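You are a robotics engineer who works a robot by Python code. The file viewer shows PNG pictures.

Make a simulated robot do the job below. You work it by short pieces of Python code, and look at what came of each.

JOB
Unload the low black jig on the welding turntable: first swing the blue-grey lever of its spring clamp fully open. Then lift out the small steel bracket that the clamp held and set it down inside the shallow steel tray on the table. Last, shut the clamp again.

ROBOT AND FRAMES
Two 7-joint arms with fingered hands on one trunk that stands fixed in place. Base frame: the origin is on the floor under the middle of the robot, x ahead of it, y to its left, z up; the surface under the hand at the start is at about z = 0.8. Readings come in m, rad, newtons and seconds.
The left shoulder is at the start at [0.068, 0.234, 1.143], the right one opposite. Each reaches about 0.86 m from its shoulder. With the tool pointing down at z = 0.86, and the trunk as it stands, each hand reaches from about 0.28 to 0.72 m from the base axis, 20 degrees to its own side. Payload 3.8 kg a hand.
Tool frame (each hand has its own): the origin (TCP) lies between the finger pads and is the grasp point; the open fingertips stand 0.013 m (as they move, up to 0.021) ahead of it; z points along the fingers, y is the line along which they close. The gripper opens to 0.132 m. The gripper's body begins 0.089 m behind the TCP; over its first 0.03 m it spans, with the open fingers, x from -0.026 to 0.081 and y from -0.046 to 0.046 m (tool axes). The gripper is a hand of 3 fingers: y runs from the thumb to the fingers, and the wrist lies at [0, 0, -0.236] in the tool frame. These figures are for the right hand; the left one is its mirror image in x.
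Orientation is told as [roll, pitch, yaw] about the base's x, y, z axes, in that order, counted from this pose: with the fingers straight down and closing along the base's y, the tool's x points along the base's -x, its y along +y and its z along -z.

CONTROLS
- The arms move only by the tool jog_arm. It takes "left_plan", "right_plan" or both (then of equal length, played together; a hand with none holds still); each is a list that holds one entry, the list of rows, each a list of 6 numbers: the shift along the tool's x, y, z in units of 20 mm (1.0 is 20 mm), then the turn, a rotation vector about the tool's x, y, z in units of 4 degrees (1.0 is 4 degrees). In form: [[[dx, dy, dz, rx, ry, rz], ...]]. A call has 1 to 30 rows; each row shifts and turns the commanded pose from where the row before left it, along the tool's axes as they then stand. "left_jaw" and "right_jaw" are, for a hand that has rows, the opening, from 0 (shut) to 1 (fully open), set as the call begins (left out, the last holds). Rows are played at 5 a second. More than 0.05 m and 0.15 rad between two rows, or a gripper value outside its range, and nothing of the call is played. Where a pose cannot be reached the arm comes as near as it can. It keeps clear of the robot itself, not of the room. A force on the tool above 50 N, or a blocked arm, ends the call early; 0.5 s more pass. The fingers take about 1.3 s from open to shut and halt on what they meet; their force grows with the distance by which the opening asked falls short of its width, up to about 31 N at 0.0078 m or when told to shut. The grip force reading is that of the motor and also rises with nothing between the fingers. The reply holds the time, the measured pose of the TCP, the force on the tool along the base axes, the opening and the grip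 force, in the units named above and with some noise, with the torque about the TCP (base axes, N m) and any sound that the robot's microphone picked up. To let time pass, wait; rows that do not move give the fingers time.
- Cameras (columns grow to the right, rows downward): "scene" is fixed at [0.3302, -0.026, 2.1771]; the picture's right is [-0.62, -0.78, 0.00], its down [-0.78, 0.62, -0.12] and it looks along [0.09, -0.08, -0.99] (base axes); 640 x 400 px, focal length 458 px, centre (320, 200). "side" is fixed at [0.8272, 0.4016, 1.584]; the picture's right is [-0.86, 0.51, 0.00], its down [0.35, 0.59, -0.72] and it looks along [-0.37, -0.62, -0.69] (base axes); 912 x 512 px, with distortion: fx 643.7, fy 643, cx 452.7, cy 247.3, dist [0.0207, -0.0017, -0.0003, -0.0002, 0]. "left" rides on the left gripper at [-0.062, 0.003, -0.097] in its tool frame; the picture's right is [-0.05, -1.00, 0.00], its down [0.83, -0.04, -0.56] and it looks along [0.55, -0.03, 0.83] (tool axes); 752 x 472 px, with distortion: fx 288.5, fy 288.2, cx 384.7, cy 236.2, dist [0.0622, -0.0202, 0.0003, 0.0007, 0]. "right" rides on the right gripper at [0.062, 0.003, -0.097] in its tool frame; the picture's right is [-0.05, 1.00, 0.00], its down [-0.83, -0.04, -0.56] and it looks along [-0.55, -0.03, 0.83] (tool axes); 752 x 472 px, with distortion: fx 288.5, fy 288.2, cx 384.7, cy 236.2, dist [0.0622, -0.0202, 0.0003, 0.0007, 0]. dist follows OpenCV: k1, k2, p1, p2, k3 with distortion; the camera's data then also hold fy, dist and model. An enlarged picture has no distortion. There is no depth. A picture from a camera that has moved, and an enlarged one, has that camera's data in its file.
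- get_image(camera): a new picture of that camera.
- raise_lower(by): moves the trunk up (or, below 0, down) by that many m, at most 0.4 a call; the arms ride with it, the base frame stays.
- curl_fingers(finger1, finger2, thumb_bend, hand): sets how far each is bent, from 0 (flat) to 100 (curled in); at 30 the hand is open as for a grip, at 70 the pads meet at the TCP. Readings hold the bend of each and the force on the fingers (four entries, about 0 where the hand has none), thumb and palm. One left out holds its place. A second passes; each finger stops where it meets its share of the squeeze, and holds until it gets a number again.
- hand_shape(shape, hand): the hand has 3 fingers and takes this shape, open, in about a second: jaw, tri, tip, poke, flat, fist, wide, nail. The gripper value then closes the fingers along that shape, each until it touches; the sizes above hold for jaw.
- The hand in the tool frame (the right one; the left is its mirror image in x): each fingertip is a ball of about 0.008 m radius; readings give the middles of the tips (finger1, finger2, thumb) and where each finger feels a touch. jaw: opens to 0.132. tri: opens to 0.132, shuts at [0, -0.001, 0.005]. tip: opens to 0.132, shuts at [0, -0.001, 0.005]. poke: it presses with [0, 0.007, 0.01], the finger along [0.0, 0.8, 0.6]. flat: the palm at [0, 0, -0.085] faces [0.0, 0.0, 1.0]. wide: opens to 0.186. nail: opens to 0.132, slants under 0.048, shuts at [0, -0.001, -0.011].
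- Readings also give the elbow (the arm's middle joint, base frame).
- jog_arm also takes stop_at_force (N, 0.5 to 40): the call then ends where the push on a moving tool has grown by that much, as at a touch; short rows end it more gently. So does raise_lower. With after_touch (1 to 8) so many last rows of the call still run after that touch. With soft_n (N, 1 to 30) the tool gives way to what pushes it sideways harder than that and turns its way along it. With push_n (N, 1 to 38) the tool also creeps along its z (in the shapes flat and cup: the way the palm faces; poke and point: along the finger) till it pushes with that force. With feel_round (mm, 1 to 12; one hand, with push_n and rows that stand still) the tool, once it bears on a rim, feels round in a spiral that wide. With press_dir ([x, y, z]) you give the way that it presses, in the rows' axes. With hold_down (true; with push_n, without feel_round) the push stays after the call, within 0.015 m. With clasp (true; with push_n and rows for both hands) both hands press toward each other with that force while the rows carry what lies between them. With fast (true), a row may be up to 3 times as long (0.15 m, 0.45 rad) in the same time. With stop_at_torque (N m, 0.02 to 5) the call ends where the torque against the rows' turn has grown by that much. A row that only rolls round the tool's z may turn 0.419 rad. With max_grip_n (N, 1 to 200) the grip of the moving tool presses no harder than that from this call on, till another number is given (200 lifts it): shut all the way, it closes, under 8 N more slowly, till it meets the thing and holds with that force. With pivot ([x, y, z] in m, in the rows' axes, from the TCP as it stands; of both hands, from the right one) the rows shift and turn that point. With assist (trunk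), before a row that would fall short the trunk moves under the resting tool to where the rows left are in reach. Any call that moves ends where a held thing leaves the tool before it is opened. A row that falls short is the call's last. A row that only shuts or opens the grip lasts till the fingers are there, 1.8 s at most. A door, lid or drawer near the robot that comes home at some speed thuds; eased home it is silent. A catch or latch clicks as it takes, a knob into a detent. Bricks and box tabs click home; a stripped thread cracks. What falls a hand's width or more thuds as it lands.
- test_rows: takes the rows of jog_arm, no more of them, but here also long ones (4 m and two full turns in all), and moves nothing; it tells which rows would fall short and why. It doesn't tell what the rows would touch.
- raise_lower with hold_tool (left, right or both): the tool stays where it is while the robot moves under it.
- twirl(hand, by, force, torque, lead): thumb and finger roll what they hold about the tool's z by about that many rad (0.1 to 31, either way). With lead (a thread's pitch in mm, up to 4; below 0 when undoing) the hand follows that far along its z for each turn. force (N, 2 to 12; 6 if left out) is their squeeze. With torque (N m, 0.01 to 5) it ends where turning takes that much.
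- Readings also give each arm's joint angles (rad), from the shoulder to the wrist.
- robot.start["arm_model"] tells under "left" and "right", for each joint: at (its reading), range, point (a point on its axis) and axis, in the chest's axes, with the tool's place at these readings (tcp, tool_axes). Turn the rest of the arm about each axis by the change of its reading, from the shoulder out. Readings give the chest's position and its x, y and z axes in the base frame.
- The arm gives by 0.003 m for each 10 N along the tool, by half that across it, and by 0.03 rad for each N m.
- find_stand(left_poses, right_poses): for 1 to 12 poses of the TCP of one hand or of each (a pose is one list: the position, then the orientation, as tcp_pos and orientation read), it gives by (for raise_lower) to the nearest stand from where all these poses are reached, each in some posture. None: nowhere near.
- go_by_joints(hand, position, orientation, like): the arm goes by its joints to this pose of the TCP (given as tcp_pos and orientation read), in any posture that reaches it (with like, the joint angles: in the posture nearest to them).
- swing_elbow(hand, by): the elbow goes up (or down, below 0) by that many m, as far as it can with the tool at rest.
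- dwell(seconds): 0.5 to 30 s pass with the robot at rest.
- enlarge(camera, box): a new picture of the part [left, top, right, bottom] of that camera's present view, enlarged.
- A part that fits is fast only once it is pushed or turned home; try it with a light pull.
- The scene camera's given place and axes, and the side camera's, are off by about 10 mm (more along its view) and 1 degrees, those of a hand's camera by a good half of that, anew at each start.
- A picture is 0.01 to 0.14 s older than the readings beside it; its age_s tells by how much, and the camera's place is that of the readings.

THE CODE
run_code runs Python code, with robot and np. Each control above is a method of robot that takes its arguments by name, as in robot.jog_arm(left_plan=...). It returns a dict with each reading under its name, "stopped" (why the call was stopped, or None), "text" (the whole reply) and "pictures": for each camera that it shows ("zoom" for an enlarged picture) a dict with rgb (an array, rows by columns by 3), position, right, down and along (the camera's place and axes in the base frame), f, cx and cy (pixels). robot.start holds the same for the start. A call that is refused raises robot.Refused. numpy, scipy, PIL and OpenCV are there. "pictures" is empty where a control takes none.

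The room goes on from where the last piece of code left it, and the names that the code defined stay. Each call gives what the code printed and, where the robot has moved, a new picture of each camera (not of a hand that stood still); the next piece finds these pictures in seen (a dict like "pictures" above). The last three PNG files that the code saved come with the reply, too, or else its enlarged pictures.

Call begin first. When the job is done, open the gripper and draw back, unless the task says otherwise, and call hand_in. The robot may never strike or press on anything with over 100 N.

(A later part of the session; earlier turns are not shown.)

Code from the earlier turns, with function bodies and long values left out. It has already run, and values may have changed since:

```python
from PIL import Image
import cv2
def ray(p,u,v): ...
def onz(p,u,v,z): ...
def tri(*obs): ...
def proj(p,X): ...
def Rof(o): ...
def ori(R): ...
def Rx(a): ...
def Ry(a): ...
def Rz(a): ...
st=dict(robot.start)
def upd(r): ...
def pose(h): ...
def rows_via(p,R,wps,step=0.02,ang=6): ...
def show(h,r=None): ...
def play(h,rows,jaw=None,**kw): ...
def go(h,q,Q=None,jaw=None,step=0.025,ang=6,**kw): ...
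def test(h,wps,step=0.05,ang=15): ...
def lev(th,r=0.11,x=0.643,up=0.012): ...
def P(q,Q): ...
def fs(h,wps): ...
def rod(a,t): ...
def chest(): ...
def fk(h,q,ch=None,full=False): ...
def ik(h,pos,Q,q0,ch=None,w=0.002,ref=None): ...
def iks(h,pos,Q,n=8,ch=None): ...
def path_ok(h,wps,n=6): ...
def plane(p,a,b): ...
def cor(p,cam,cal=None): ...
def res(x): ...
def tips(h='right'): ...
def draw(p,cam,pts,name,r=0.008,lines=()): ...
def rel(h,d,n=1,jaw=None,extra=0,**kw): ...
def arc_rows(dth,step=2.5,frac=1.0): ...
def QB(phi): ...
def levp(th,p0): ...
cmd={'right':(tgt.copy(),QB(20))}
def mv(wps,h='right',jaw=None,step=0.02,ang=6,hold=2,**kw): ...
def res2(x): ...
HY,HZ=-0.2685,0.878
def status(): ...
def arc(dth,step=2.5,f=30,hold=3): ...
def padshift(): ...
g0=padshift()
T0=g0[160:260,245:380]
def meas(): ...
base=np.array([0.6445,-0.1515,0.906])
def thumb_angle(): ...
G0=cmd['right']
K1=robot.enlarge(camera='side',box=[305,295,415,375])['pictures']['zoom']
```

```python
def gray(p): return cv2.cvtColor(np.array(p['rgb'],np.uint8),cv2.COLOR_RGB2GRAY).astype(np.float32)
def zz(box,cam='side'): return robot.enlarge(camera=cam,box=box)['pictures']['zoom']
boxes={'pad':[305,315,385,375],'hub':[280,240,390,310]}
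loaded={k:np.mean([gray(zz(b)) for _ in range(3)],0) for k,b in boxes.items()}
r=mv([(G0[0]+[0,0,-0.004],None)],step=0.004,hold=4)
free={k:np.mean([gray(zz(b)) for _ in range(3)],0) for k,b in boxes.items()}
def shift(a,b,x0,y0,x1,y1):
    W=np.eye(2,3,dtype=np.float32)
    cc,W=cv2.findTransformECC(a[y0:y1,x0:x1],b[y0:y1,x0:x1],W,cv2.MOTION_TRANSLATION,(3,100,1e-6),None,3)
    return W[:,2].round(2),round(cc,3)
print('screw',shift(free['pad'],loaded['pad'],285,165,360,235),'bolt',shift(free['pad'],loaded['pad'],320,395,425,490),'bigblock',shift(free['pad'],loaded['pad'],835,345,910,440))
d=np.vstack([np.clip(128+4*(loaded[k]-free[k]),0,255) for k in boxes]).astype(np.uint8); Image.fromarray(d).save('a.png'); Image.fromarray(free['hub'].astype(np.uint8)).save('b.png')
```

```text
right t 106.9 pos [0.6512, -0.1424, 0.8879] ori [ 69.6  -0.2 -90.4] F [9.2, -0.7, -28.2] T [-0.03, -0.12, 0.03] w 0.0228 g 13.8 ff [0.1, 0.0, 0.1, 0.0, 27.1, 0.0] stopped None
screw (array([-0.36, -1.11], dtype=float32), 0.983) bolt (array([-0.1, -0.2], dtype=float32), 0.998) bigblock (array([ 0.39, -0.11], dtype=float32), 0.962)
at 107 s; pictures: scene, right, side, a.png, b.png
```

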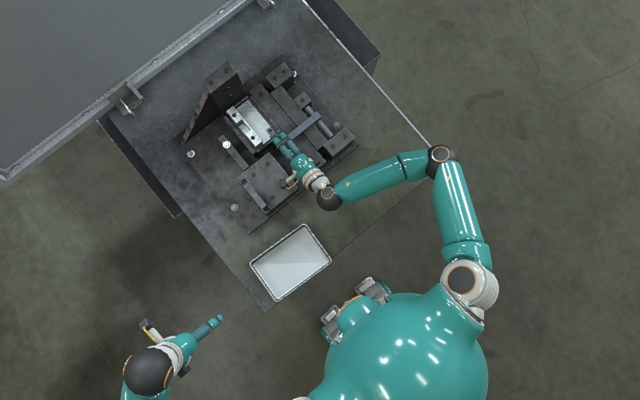

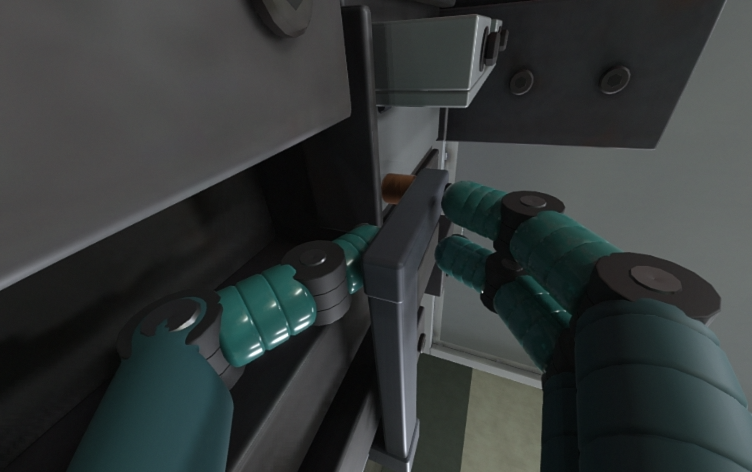

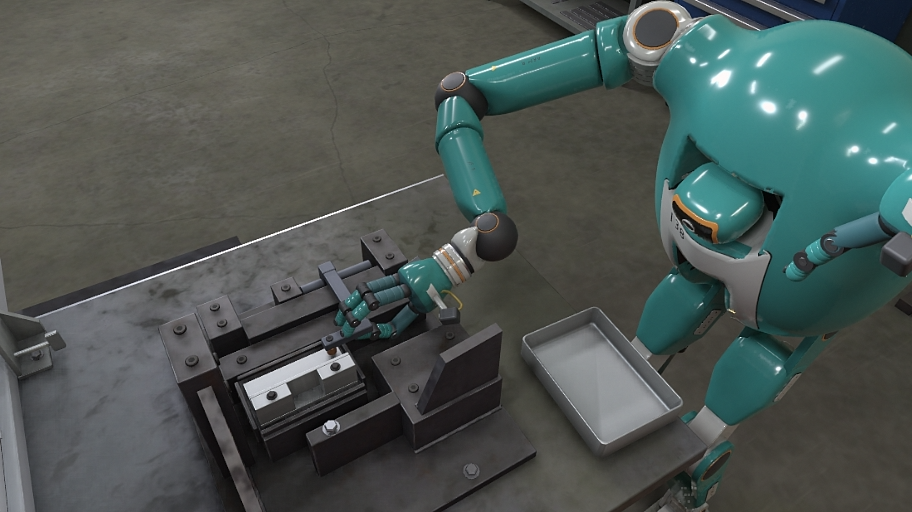

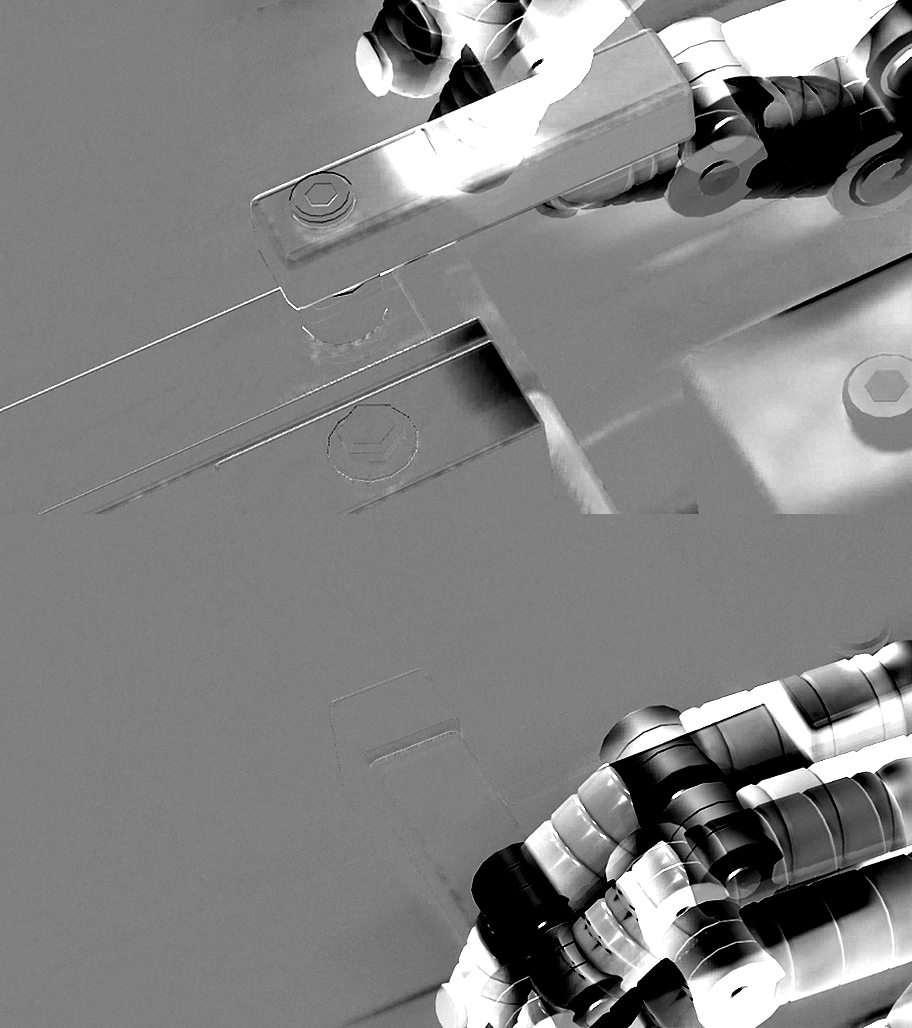

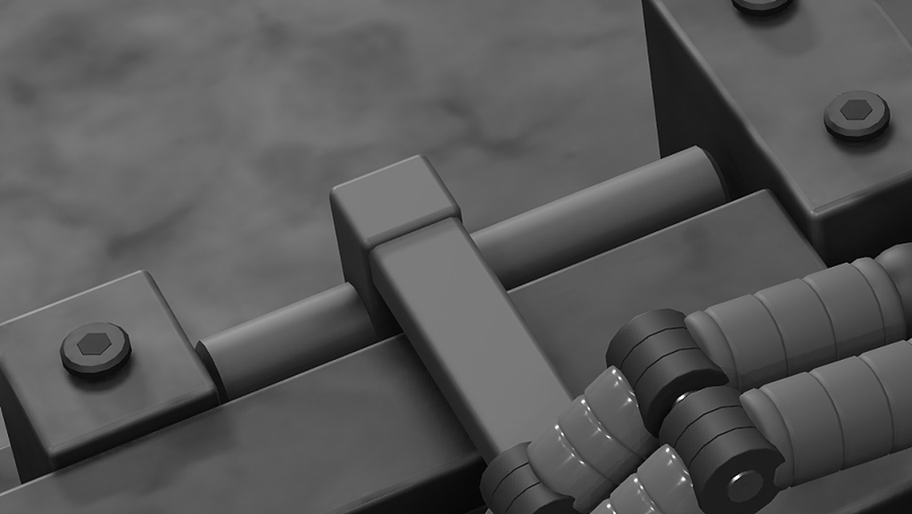

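```python
r=upd(robot.curl_fingers(finger1=57,finger2=58,thumb_bend=58,hand='right')); show('right')
mv([([0.647,-0.1405,0.902],None)],step=0.003)
zero=np.mean([gray(zz(boxes['pad'])) for _ in range(3)],0)
def edge(im,x0,x1,yf,w=7):
    out=[]
    for x in range(x0,x1):
        y=int(round(yf(x))); c=im[y-w:y+w+1,x]; g=np.abs(np.diff(c)); g=g**2
        out.append(y-w+(g*np.arange(len(g))).sum()/g.sum()-yf(x))
    return np.mean(out)
def rep(im):
    return 'screw %s  plate edge %.2f  bolt %s'%(shift(zero,im,285,165,360,235)[0],edge(im,120,270,lambda x:410-x*122/279)-edge(zero,120,270,lambda x:410-x*122/279),shift(zero,im,320,395,425,490)[0])
for n,im in (('-12N',g0.astype(np.float32)),('28N',free['pad']),('46N',loaded['pad'])): print(n,rep(im))
d=np.vstack([np.clip(128+4*(a-zero),0,255)[130:,:600] for a in (free['pad'],loaded['pad'])]).astype(np.uint8); Image.fromarray(d).save('a.png')
```

```text
right t 108.7 pos [0.6456, -0.1391, 0.8991] ori [ 70.   -0.2 -90.1] F [0.9, 0.1, -0.8] T [-0.01, 0.01, 0.02] w 0.0467 g 0.1 ff [0.0, 0.0, 0.1, 0.1, 0.0, 0.0] stopped None
right t 109.6 pos [0.6459, -0.1396, 0.9022] ori [ 70.   -0.2 -90.1] F [0.0, 0.0, 0.5] T [-0.01, 0.0, -0.02] w 0.0467 g 0.0 ff [0.0, 0.0, 0.1, 0.0, 0.0, 0.0] stopped None
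-12N screw [0.19 0.6 ]  plate edge 0.25  bolt [0.07 0.29]
28N screw [0.16 0.36]  plate edge 0.11  bolt [0.01 0.25]
46N screw [-0.2  -0.73]  plate edge -0.20  bolt [-0.08  0.05]
at 110 s; pictures: scene, right, left, side, a.png
```

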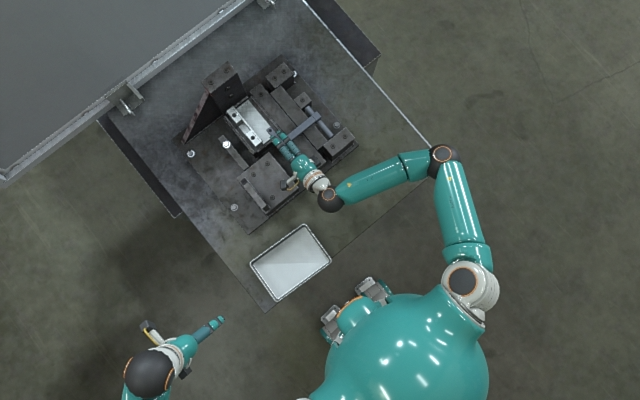

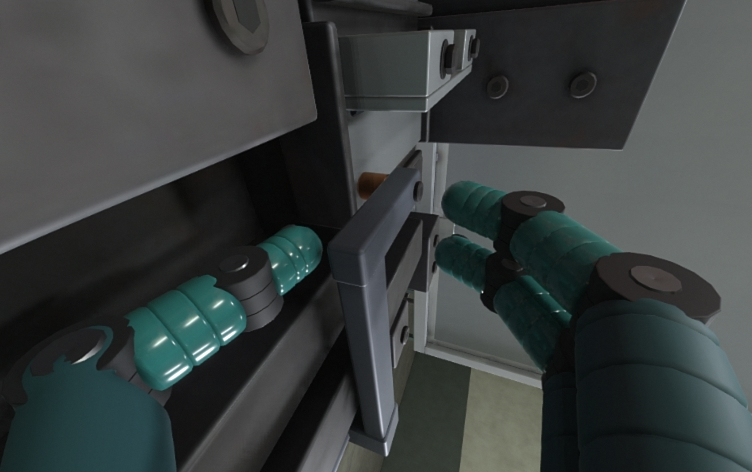

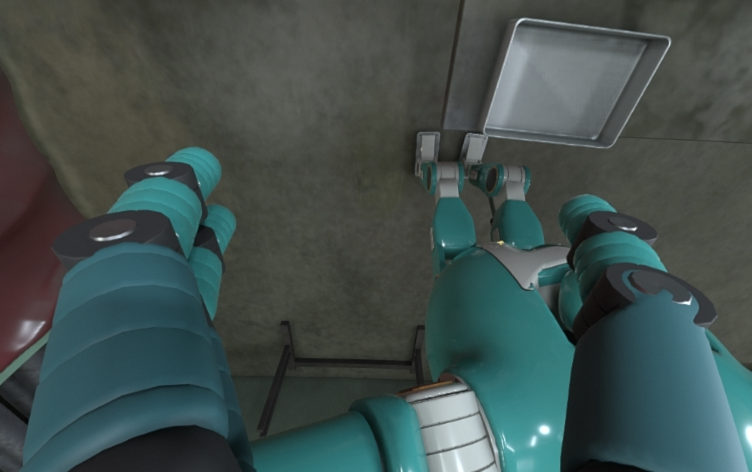

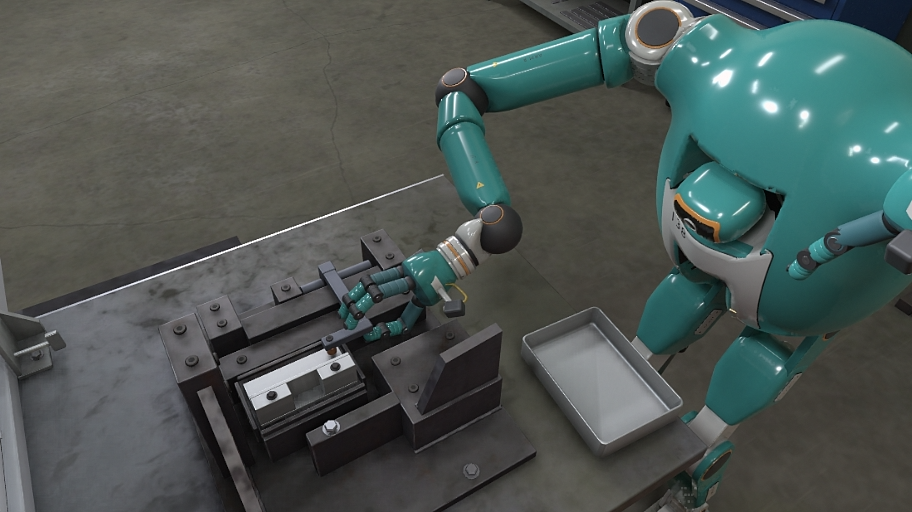

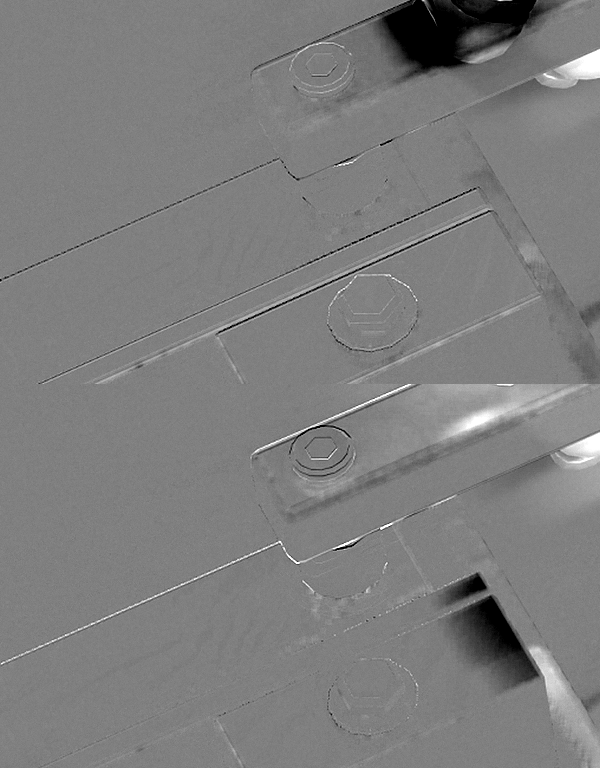

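```python
def snap(): return np.mean([gray(zz(boxes['pad'])) for _ in range(2)],0)
def quiet(f,*a,**k):
    import io,contextlib
    with contextlib.redirect_stdout(io.StringIO()): return f(*a,**k)
def tau():
    F=np.array(st.get('right_mean force',st['right_ft_force'])); T=tips()[2]
    return round(float(-((T[1]-HY)*F[2]-(T[2]+0.007-HZ)*F[1])),2)
mv([([0.646,-0.138,0.900],None)],step=0.003)
zero=snap()
r=upd(robot.curl_fingers(finger1=57,finger2=58,thumb_bend=68,hand='right'))
G0=cmd['right']; log=[]
for i in range(16):
    F=np.array(st.get('right_mean force',st['right_ft_force'])); n=np.linalg.norm(F)
    print(F.round(1),'tau',tau(),'thumb',tips()[2].round(4),rep(snap()),st['stopped'])
    if n>47.5 or st['stopped'] or tips()[2][2]>0.893: break
    r=quiet(mv,[(cmd['right'][0]+[0.0003,-0.0001,0.005 if n<36 else (0.003 if n<43 else 0.0015)],None)],step=0.002,hold=3)
r=upd(robot.dwell(seconds=3)); print('after dwell',st['right_mean force'],tau(),rep(snap()),st['stopped'])
Image.fromarray(snap().astype(np.uint8)).save('a.png')
```

```text
right t 110.5 pos [0.6448, -0.1387, 0.9025] ori [ 70.   -0.2 -90.1] F [0.3, -0.5, 0.7] T [0.01, 0.01, 0.02] w 0.0467 g 0.1 ff [0.0, 0.0, 0.1, 0.1, 0.1, 0.0] stopped None
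[-1.   0.2 -2.4] tau 0.32 thumb [ 0.6456 -0.1384  0.8858] screw [0.13 0.49]  plate edge 0.17  bolt [0.03 0.24] None
[ -2.4   1.2 -17.9] tau 2.36 thumb [ 0.6461 -0.138   0.8862] screw [0.14 0.42]  plate edge 0.14  bolt [0.02 0.25] None
[ -2.3   1.7 -27. ] tau 3.54 thumb [ 0.6451 -0.1387  0.8866] screw [0.11 0.28]  plate edge 0.09  bolt [0.03 0.23] None
[ -1.9   2.6 -31.2] tau 4.11 thumb [ 0.6444 -0.1381  0.8857] screw [0.1  0.28]  plate edge 0.08  bolt [0.03 0.23] None
[ -0.2   3.2 -33.3] tau 4.43 thumb [ 0.6446 -0.1368  0.8857] screw [0.11 0.26]  plate edge 0.06  bolt [0.02 0.22] None
[  0.2   2.4 -33.3] tau 4.42 thumb [ 0.6433 -0.1368  0.8868] screw [0.11 0.24]  plate edge 0.06  bolt [0.02 0.22] None
[  2.9   3.4 -38.4] tau 5.06 thumb [ 0.6452 -0.1381  0.8873] screw [-0.09 -0.39]  plate edge -0.19  bolt [-0.08  0.05] None
[  0.9   3.  -42.4] tau 5.58 thumb [ 0.6438 -0.1379  0.8863] screw [-0.11 -0.42]  plate edge -0.21  bolt [-0.08  0.03] None
[  2.1   4.4 -44.8] tau 5.87 thumb [ 0.6456 -0.1389  0.886 ] screw [-0.18 -0.76]  plate edge -0.21  bolt [-0.07  0.04] None
[  0.8   3.6 -45.1] tau 5.89 thumb [ 0.6464 -0.1393  0.8865] screw [-0.28 -1.18]  plate edge -0.21  bolt [-0.09  0.03] None
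[ -0.3   3.4 -45.7] tau 5.95 thumb [ 0.6448 -0.1395  0.8893] screw [-2.09 -7.82]  plate edge -0.21  bolt [-0.08  0.03] None
[ -0.5   3.6 -45.6] tau 5.94 thumb [ 0.6465 -0.1396  0.8893] screw [ -2.94 -10.97]  plate edge -0.21  bolt [-0.06  0.03] None
[  0.4   3.2 -46. ] tau 6.0 thumb [ 0.6442 -0.1395  0.8915] screw [21.49  4.35]  plate edge -0.21  bolt [-0.08  0.03] None
[ -0.8   3.6 -46.1] tau 6.03 thumb [ 0.6438 -0.1395  0.8929] screw [15.69 -1.52]  plate edge -0.21  bolt [-0.08  0.04] None
[ -2.    2.4 -46.3] tau 6.08 thumb [ 0.6454 -0.1384  0.8944] screw [12.63 -4.36]  plate edge -0.21  bolt [-0.08  0.03] None
after dwell [-2.06, 2.41, -45.74] 6.0 screw [12.15 -6.22]  plate edge -0.21  bolt [-0.07  0.04] None
at 132 s; pictures: scene, right, left, side, a.png
```

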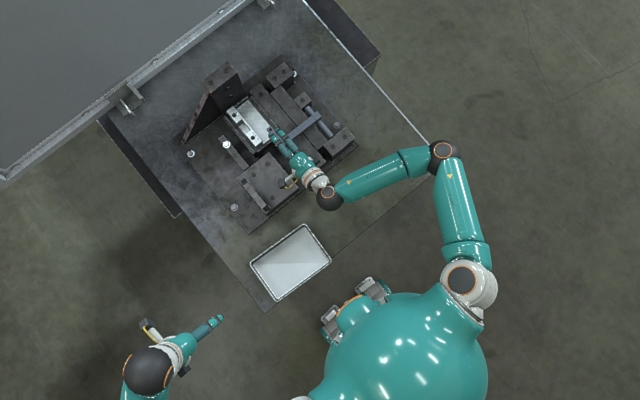

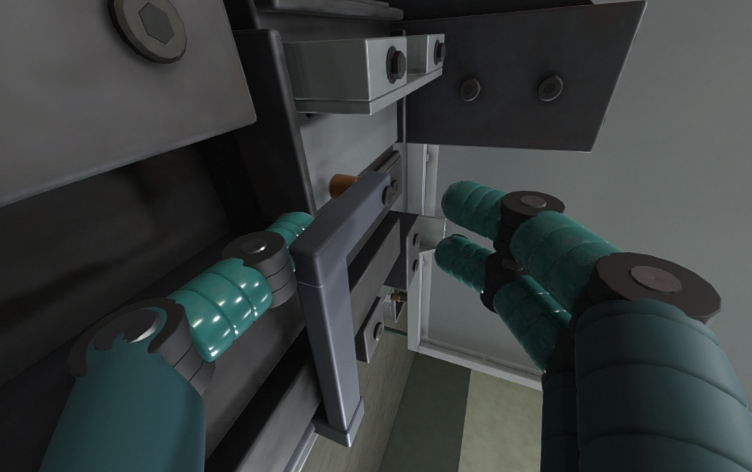

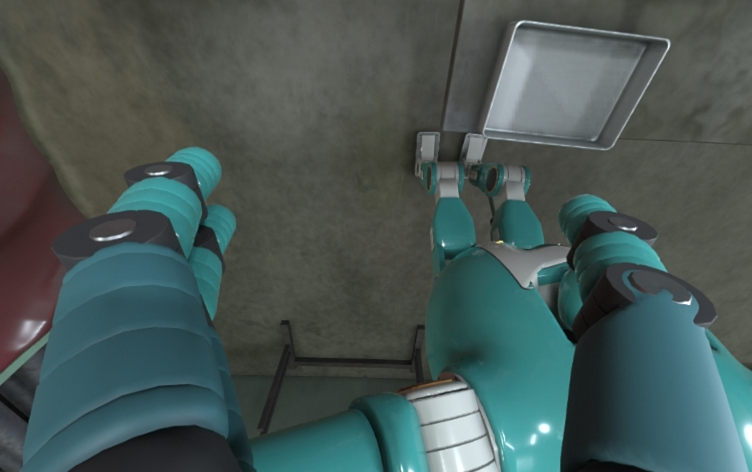

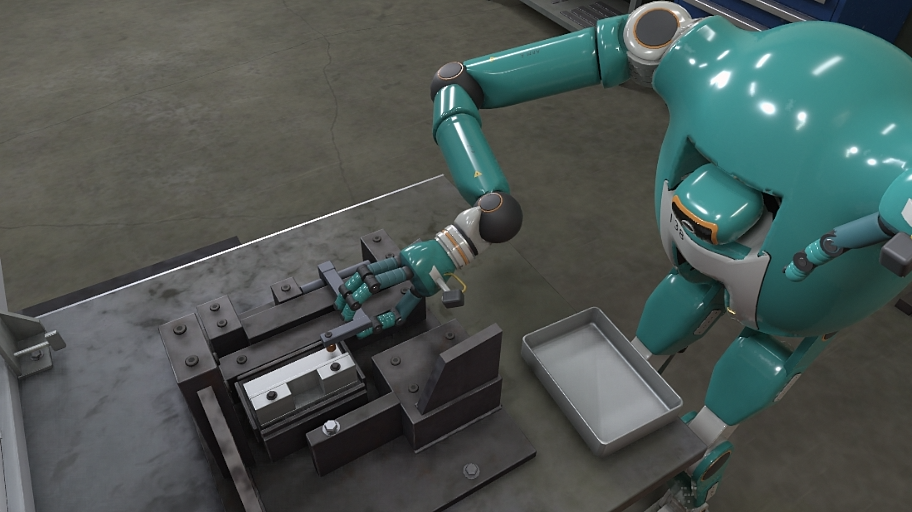

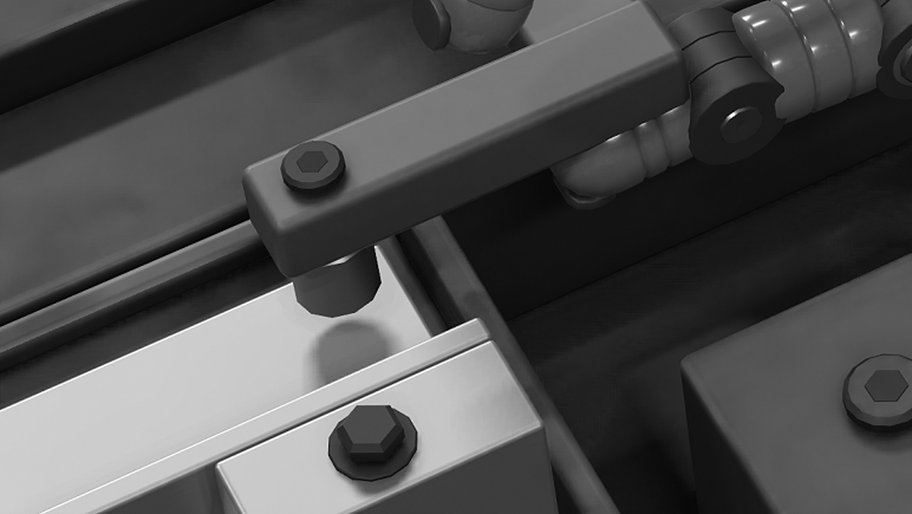

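```python
def lstate():
    T=tips()[2]; v=T[1:]-[HY,HZ]; d=np.linalg.norm(v); h=0.0082
    th=np.arctan2(v[1],v[0])-np.arcsin(h/d); u=np.sqrt(d*d-h*h)
    eu=np.array([0,np.cos(th),np.sin(th)]); en=np.array([0,-np.sin(th),np.cos(th)])
    F=-np.array(st.get('right_mean force',st['right_ft_force']))   # on the lever
    p,R=pose('right'); roll=np.degrees(np.arctan2(R[2,0],R[1,0]))
    return dict(th=np.degrees(th),u=u,x=T[0],Fn=F@en,Fu=F@eu,Fx=F[0],roll=roll,eu=eu,en=en)
def pl_(s): print('th %.1f roll %.1f u %.4f x %.4f Fn %.1f Fu %.1f Fx %.1f'%(s['th'],s['roll'],s['u'],s['x'],s['Fn'],s['Fu'],s['Fx']),'bend',st['right_bend'],'touch',st.get('right_touch'),'elb',st['right_elbow'],st['stopped'] or '')
def stepa(dth,Fu0=-1.5,n=2):
    s=lstate(); p,R=cmd['right']
    corr=s['eu']*np.clip((Fu0-s['Fu'])*0.0004,-0.002,0.002)+np.array([np.clip((1.0-s['Fx'])*0.0003,-0.001,0.001),0,0])
    wps=[(levp(dth*i/n,p+corr*i/n),Rx(dth*i/n)@R) for i in range(1,n+1)]
    r=quiet(mv,wps,step=1,ang=30,hold=3); s=lstate(); pl_(s); return r,s
pl_(lstate())
for i in range(6):
    r,s=stepa(2.0)
    if r['stopped'] or s['Fn']>48.5 or s['u']>0.1335: break
K1=zz([290,270,420,375])
```

```text
th 3.7 roll -0.2 u 0.1308 x 0.6454 Fn 45.8 Fu 0.6 Fx 2.1 bend [56.0, 57.0, 60.0] touch [None, None, [-0.0001, -0.0309, -0.0078]] elb [0.3171, -0.416, 1.0368] 
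th 6.3 roll 1.9 u 0.1298 x 0.6446 Fn 43.2 Fu 0.6 Fx 1.7 bend [56.0, 57.0, 60.0] touch [None, None, [-0.0002, -0.0308, -0.0067]] elb [0.3145, -0.4233, 1.0408] 
th 9.5 roll 4.1 u 0.1297 x 0.6453 Fn 38.4 Fu 1.7 Fx 1.5 bend [56.0, 57.0, 60.0] touch [None, None, [0.0005, -0.0302, -0.007]] elb [0.3146, -0.4239, 1.0416] 
th 13.7 roll 6.0 u 0.1300 x 0.6455 Fn 32.2 Fu 3.3 Fx 3.1 bend [56.0, 57.0, 62.0] touch [None, None, [-0.0014, -0.0254, -0.0048]] elb [0.3098, -0.4311, 1.0416] 
th 21.6 roll 8.1 u 0.1303 x 0.6451 Fn 23.3 Fu 7.7 Fx 2.2 bend [56.0, 57.0, 64.0] touch [None, None, [-0.0004, -0.0158, 0.0022]] elb [0.307, -0.4393, 1.0474] 
th 40.5 roll 10.1 u 0.1490 x 0.6401 Fn 0.2 Fu 0.2 Fx 0.1 bend [56.0, 57.0, 88.0] touch None elb [0.3012, -0.4429, 1.054]
at 138 s; pictures: scene, right, side, 248_zoom.png
```

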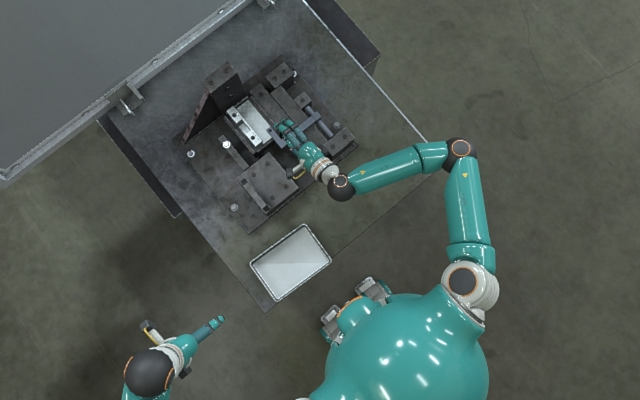

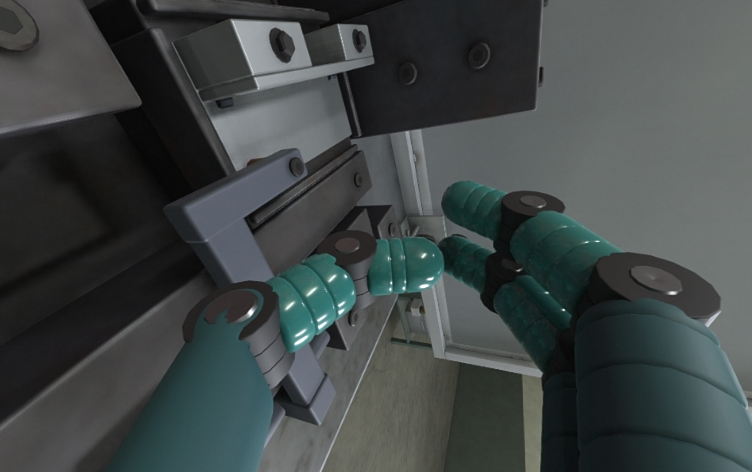

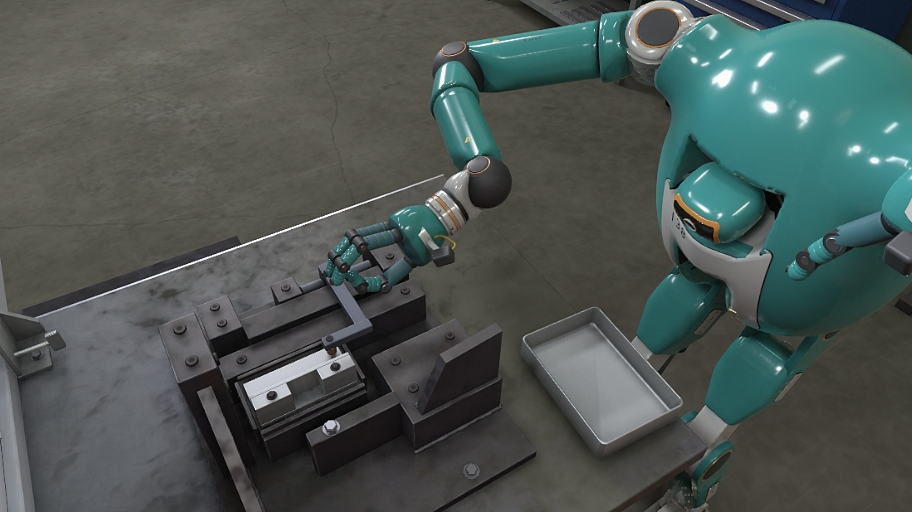

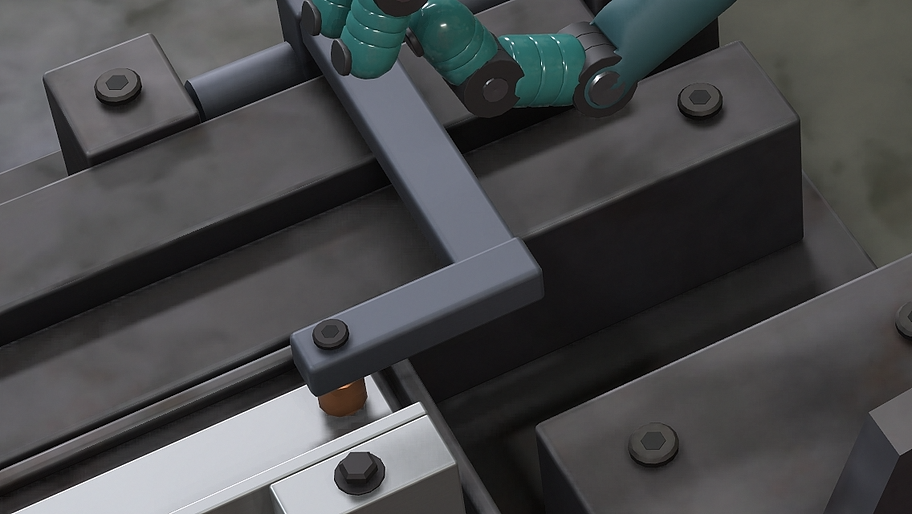

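```python
print([l for l in st['text'].split('\n') if not l.startswith('left')][-8:])
print(rep(snap()))
mv([([0.595,-0.150,0.96],QB(20))],jaw=0.3,step=0.01)
mv([([0.595,-0.142,0.902],Rx(6)@QB(20))],step=0.006,stop_at_force=5)
print(rep(snap()))
r=mv([([0.647,-0.1420,0.901],None)],step=0.006,stop_at_force=5)
print(np.round(tips(),4))
play('right',[[0]*6]*6,jaw=0.11); print(np.round(tips(),4),st['right_fingertips'],st.get('right_touch'))
Image.fromarray(zz([305,295,415,375])['rgb']).save('a.png')
```

```text
['right_fingertips: [[0.0117, 0.0308, 0.0046], [-0.0119, 0.0298, 0.0052], [0.0008, 0.012, -0.0125]]', 'right_joint angles: [1.302, 1.04, -1.047, 2.032, 0.11, -1.201, 1.623]', 'right_elbow: [0.3012, -0.4429, 1.054]', "right joints allow a turn about the tool's z of: [2.967, -5.76]", 'trunk travel left (down, up): [-0.428, 0.054]', 'chest position: [0.0227, 0.0005, 1.132]', 'chest axes: [[0.9423, 0.0, -0.3347], [0.0, 1.0, 0.0], [0.3347, 0.0, 0.9423]]', 'heard: click']
screw [0.01 0.08]  plate edge -0.08  bolt [ 0.18 -0.1 ]
right t 140.0 pos [0.5935, -0.1479, 0.9624] ori [ 69.7  -0.1 -89.9] F [-1.0, 0.2, 0.4] T [0.0, 0.01, -0.03] w 0.0389 g 0.1 ff [0.1, 0.0, 0.0, 0.0, 0.1, 0.0] stopped None
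right t 142.9 pos [0.5933, -0.1404, 0.9047] ori [ 69.9   6.  -90.1] F [-0.6, -0.6, 0.7] T [0.0, -0.02, 0.0] w 0.0389 g 0.0 ff [0.1, 0.1, 0.1, 0.1, 0.1, 0.0] stopped None
screw [-0.04  0.04]  plate edge -0.08  bolt [-0.03 -0.07]
right t 145.5 pos [0.6465, -0.1408, 0.9027] ori [ 69.9   6.  -90. ] F [-0.4, 0.3, 0.0] T [0.01, -0.01, -0.03] w 0.0389 g 0.1 ff [0.0, 0.1, 0.0, 0.1, 0.1, 0.0] stopped None
[[ 0.6606 -0.1304  0.9282]
 [ 0.6609 -0.1556  0.9254]
 [ 0.6408 -0.1378  0.8742]]
right t 147.8 pos [0.6452, -0.1405, 0.9029] ori [ 69.9   5.7 -90.1] F [-2.6, -0.2, -0.3] T [-0.04, -0.02, 0.01] w 0.0158 g 7.8 ff [0.0, 0.4, 0.1, 0.0, 6.4, 0.1] stopped None
[[ 0.6528 -0.1299  0.9137]
 [ 0.6526 -0.1535  0.9115]
 [ 0.6424 -0.1393  0.8856]] [[0.0116, 0.0117, 0.0038], [-0.0121, 0.0118, 0.0036], [-0.0005, -0.0172, 0.0033]] [None, [-0.0121, 0.0056, 0.0028], [0.0003, -0.0111, 0.0019]]
at 148 s; pictures: scene, right, side, a.png
```

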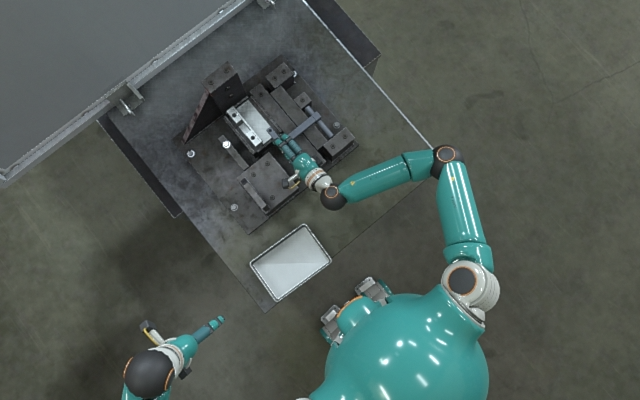

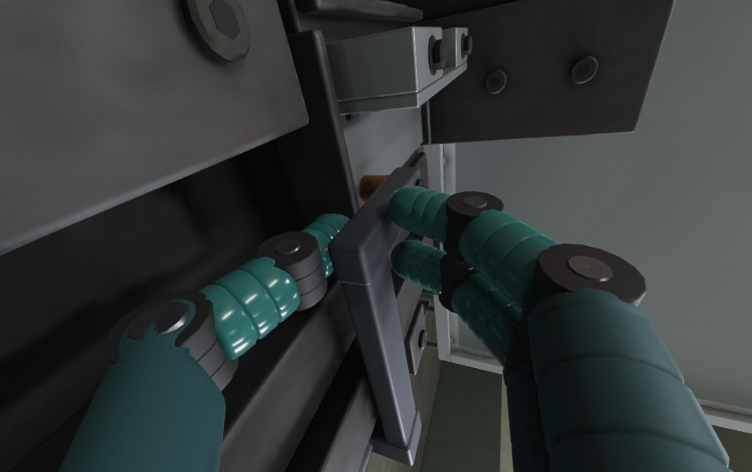

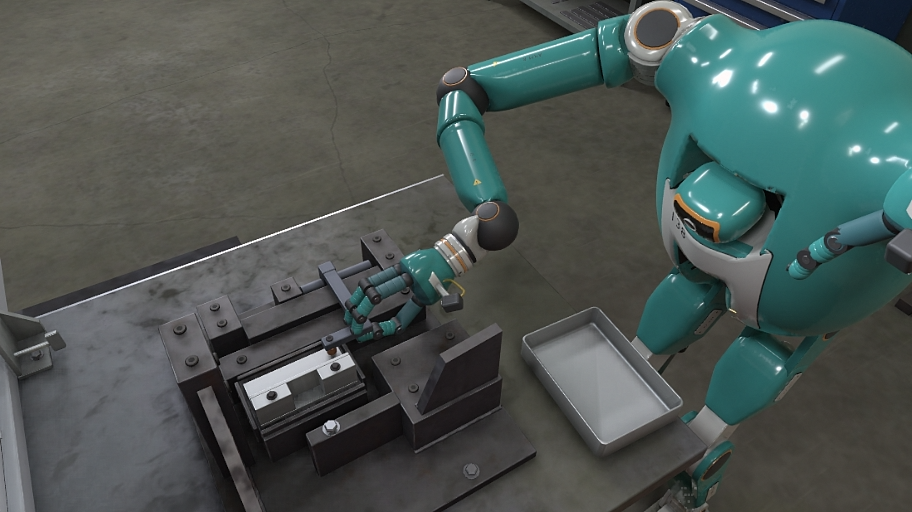

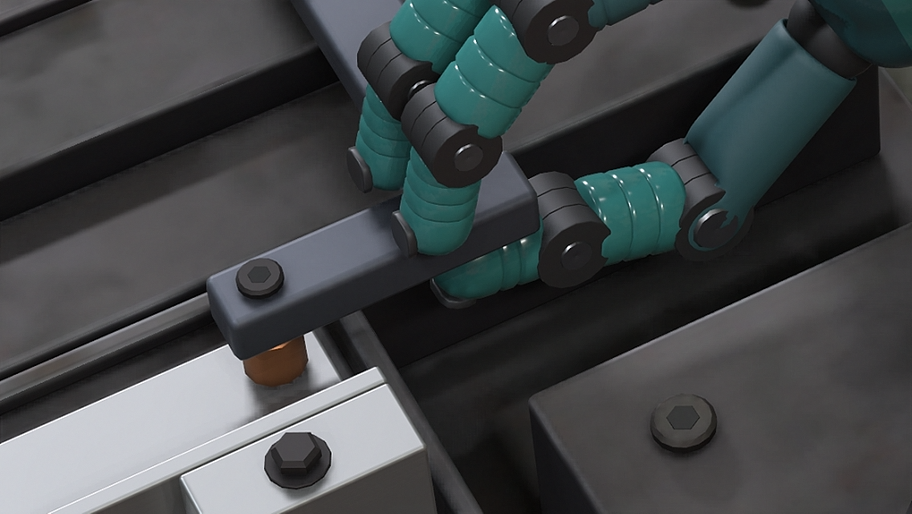

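```python
quiet(mv,[(cmd['right'][0]+[0.001,0.0005,0],None)],step=0.002,hold=3)
for i in range(20):
    s=lstate(); pl_(s); F=np.linalg.norm([s['Fn'],s['Fu'],s['Fx']])
    if s['th']>2.5 or F>48.5 or st['stopped']: break
    dn=0.005 if F<36 else (0.003 if F<43 else 0.002)
    d=s['en']*dn+s['eu']*np.clip((-2-s['Fu'])*0.0004,-0.002,0.002)+[np.clip((1.0-s['Fx'])*0.0003,-0.001,0.001),0,0]
    r=quiet(mv,[(cmd['right'][0]+d,None)],step=0.002,hold=3)
print(st['right_fingertips'],cmd['right'][0],st['right_tcp_pos'])
Image.fromarray(zz([305,295,415,375])['rgb']).save('a.png')
```

```text
th -0.4 roll 5.7 u 0.1288 x 0.6442 Fn 3.6 Fu 0.7 Fx 1.9 bend [69.0, 68.0, 65.0] touch [[0.0092, 0.005, 0.0042], [-0.0099, 0.0055, 0.0037], [0.0004, -0.0095, 0.001]] elb [0.3095, -0.4216, 1.02] stopped in row 4 (right hand): the held thing left the tool; the commanded pose is now the measured one
[[0.0115, 0.0112, 0.0034], [-0.0121, 0.0118, 0.0036], [-0.0008, -0.0156, 0.0035]] [ 0.6463 -0.1404  0.9012] [0.6463, -0.1404, 0.9012]
at 149 s; pictures: scene, side, a.png
```

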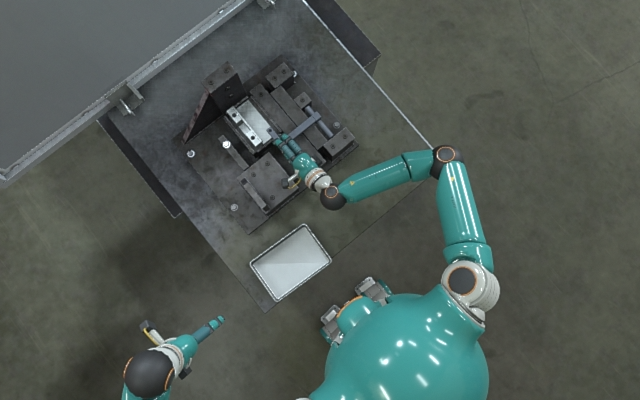

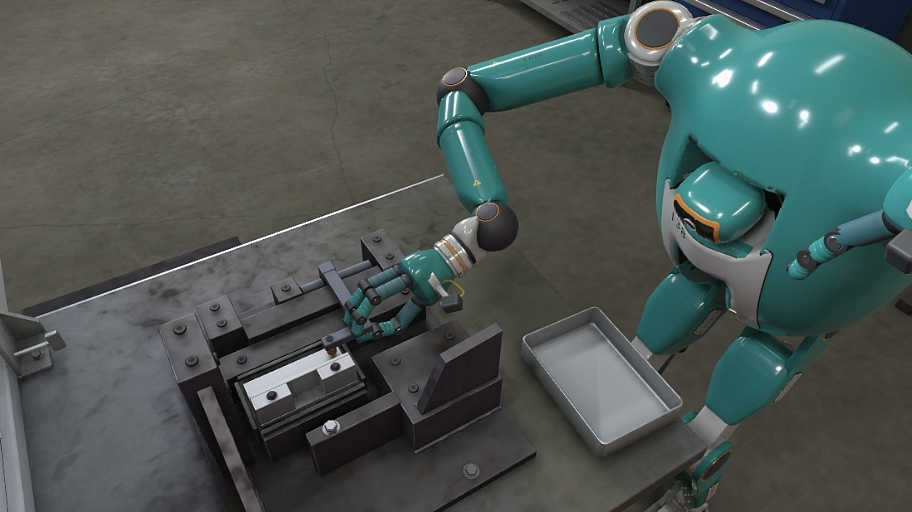

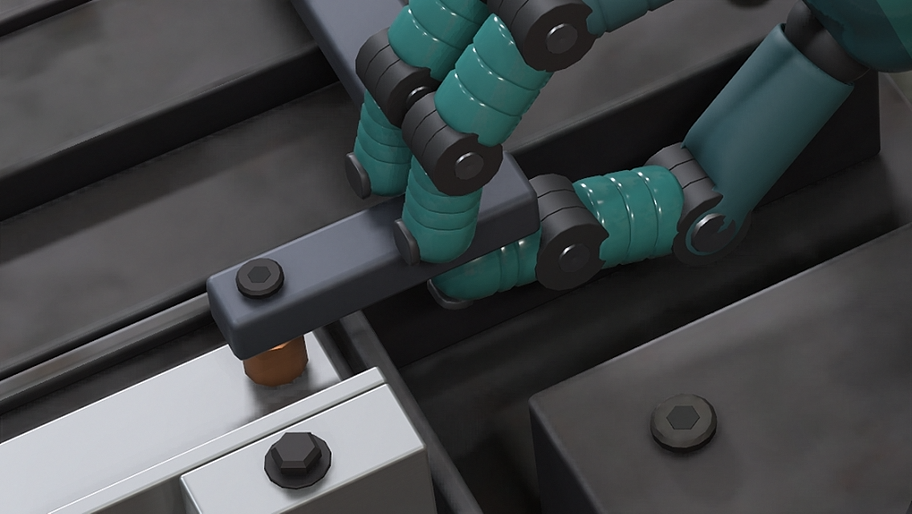

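```python
mv([([0.648,-0.1405,0.904],Rx(6)@QB(20))],jaw=0.18,step=0.001,hold=5); print(st['right_fingertips'],np.round(tips(),4))
TIP0=np.array(st['right_fingertips'][2])
for i in range(22):
    s=lstate(); pl_(s); F=np.linalg.norm([s['Fn'],s['Fu'],s['Fx']])
    if s['th']>2.5 or F>48.5 or st['stopped']: break
    dn=0.005 if F<36 else (0.003 if F<43 else 0.002)
    d=s['en']*dn
    if F>5: d=d+s['eu']*np.clip((-2-s['Fu'])*0.0004,-0.002,0.002)+[np.clip((1.0-s['Fx'])*0.0003,-0.001,0.001),0,0]
    r=quiet(mv,[(cmd['right'][0]+d,None)],step=0.002,hold=3)
print(st['right_fingertips'],cmd['right'][0],st['right_tcp_pos'])
Image.fromarray(zz([305,295,415,375])['rgb']).save('a.png')
```

```text
right t 150.8 pos [0.6489, -0.1403, 0.9055] ori [ 69.9   5.7 -90.1] F [0.2, 0.1, -2.2] T [0.0, -0.01, 0.01] w 0.0228 g 0.1 ff [0.1, 0.0, 0.0, 0.1, 1.9, 0.0] stopped None
[[0.0121, 0.0154, 0.0028], [-0.0121, 0.0155, 0.0046], [0.0002, -0.0209, 0.0046]] [[ 0.6568 -0.1296  0.9201]
 [ 0.6585 -0.1536  0.9172]
 [ 0.646  -0.138   0.8844]]
th -0.8 roll 5.7 u 0.1304 x 0.6460 Fn 1.3 Fu 0.2 Fx -0.3 bend [67.0, 66.0, 63.0] touch [None, None, [0.0015, -0.0124, 0.0002]] elb [0.3078, -0.4192, 1.0216] 
th -0.5 roll 6.2 u 0.1301 x 0.6444 Fn 6.1 Fu 0.0 Fx 0.4 bend [67.0, 66.0, 62.0] touch [None, None, [0.0009, -0.0169, 0.0002]] elb [0.3036, -0.424, 1.0221] 
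th -0.4 roll 6.1 u 0.1291 x 0.6457 Fn 17.0 Fu -0.9 Fx 2.8 bend [67.0, 66.0, 62.0] touch [None, None, [0.0009, -0.0187, -0.0009]] elb [0.3072, -0.4189, 1.0251] 
th 0.9 roll 6.1 u 0.1282 x 0.6444 Fn 26.8 Fu -3.1 Fx 0.6 bend [67.0, 66.0, 62.0] touch [None, None, [0.0018, -0.0181, 0.0016]] elb [0.3058, -0.4225, 1.0262] 
th 1.1 roll 6.0 u 0.1282 x 0.6445 Fn 33.5 Fu -2.6 Fx 1.0 bend [67.0, 66.0, 62.0] touch [None, None, [0.0012, -0.0194, 0.0009]] elb [0.3094, -0.4216, 1.0269] 
th 0.3 roll 5.8 u 0.1294 x 0.6465 Fn 37.1 Fu -4.1 Fx -2.1 bend [67.0, 66.0, 61.0] touch [None, None, [0.001, -0.0204, -0.0007]] elb [0.3075, -0.4212, 1.0248] 
th -0.4 roll 5.8 u 0.1306 x 0.6450 Fn 38.8 Fu -2.8 Fx 1.2 bend [67.0, 66.0, 60.0] touch [None, None, [0.0014, -0.0232, -0.001]] elb [0.3108, -0.4234, 1.0298] 
th -0.1 roll 5.8 u 0.1301 x 0.6434 Fn 43.0 Fu -1.1 Fx 0.4 bend [67.0, 66.0, 59.0] touch [None, None, [0.0008, -0.0259, -0.0034]] elb [0.3108, -0.4234, 1.0298] 
th -0.2 roll 6.0 u 0.1313 x 0.6439 Fn 45.0 Fu -2.9 Fx -1.1 bend [67.0, 66.0, 59.0] touch [None, None, [0.0011, -0.0269, -0.004]] elb [0.3081, -0.4258, 1.028] 
th 0.8 roll 5.7 u 0.1298 x 0.6441 Fn 46.2 Fu -0.3 Fx -0.1 bend [67.0, 66.0, 59.0] touch [None, None, [-0.001, -0.0277, -0.0041]] elb [0.3098, -0.4224, 1.0273] 
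th 1.1 roll 5.8 u 0.1291 x 0.6446 Fn 46.0 Fu -1.8 Fx -0.3 bend [67.0, 66.0, 59.0] touch [None, None, [0.0005, -0.0279, -0.0043]] elb [0.3096, -0.4258, 1.0304] 
th 2.3 roll 5.8 u 0.1298 x 0.6438 Fn 46.4 Fu 0.9 Fx 0.5 bend [67.0, 66.0, 59.0] touch [None, None, [-0.0003, -0.0267, -0.0035]] elb [0.3089, -0.4229, 1.0363] 
th 2.8 roll 6.0 u 0.1301 x 0.6442 Fn 46.4 Fu -0.7 Fx 0.9 bend [67.0, 66.0, 59.0] touch [None, None, [-0.0002, -0.0284, -0.0043]] elb [0.3074, -0.4271, 1.0365] 
[[0.0121, 0.0154, 0.0028], [-0.0121, 0.0155, 0.0046], [-0.0001, -0.0299, 0.0051]] [ 0.650325   -0.14204415  0.94496129] [0.65, -0.1419, 0.9221]
at 166 s; pictures: scene, right, left, side, a.png
```

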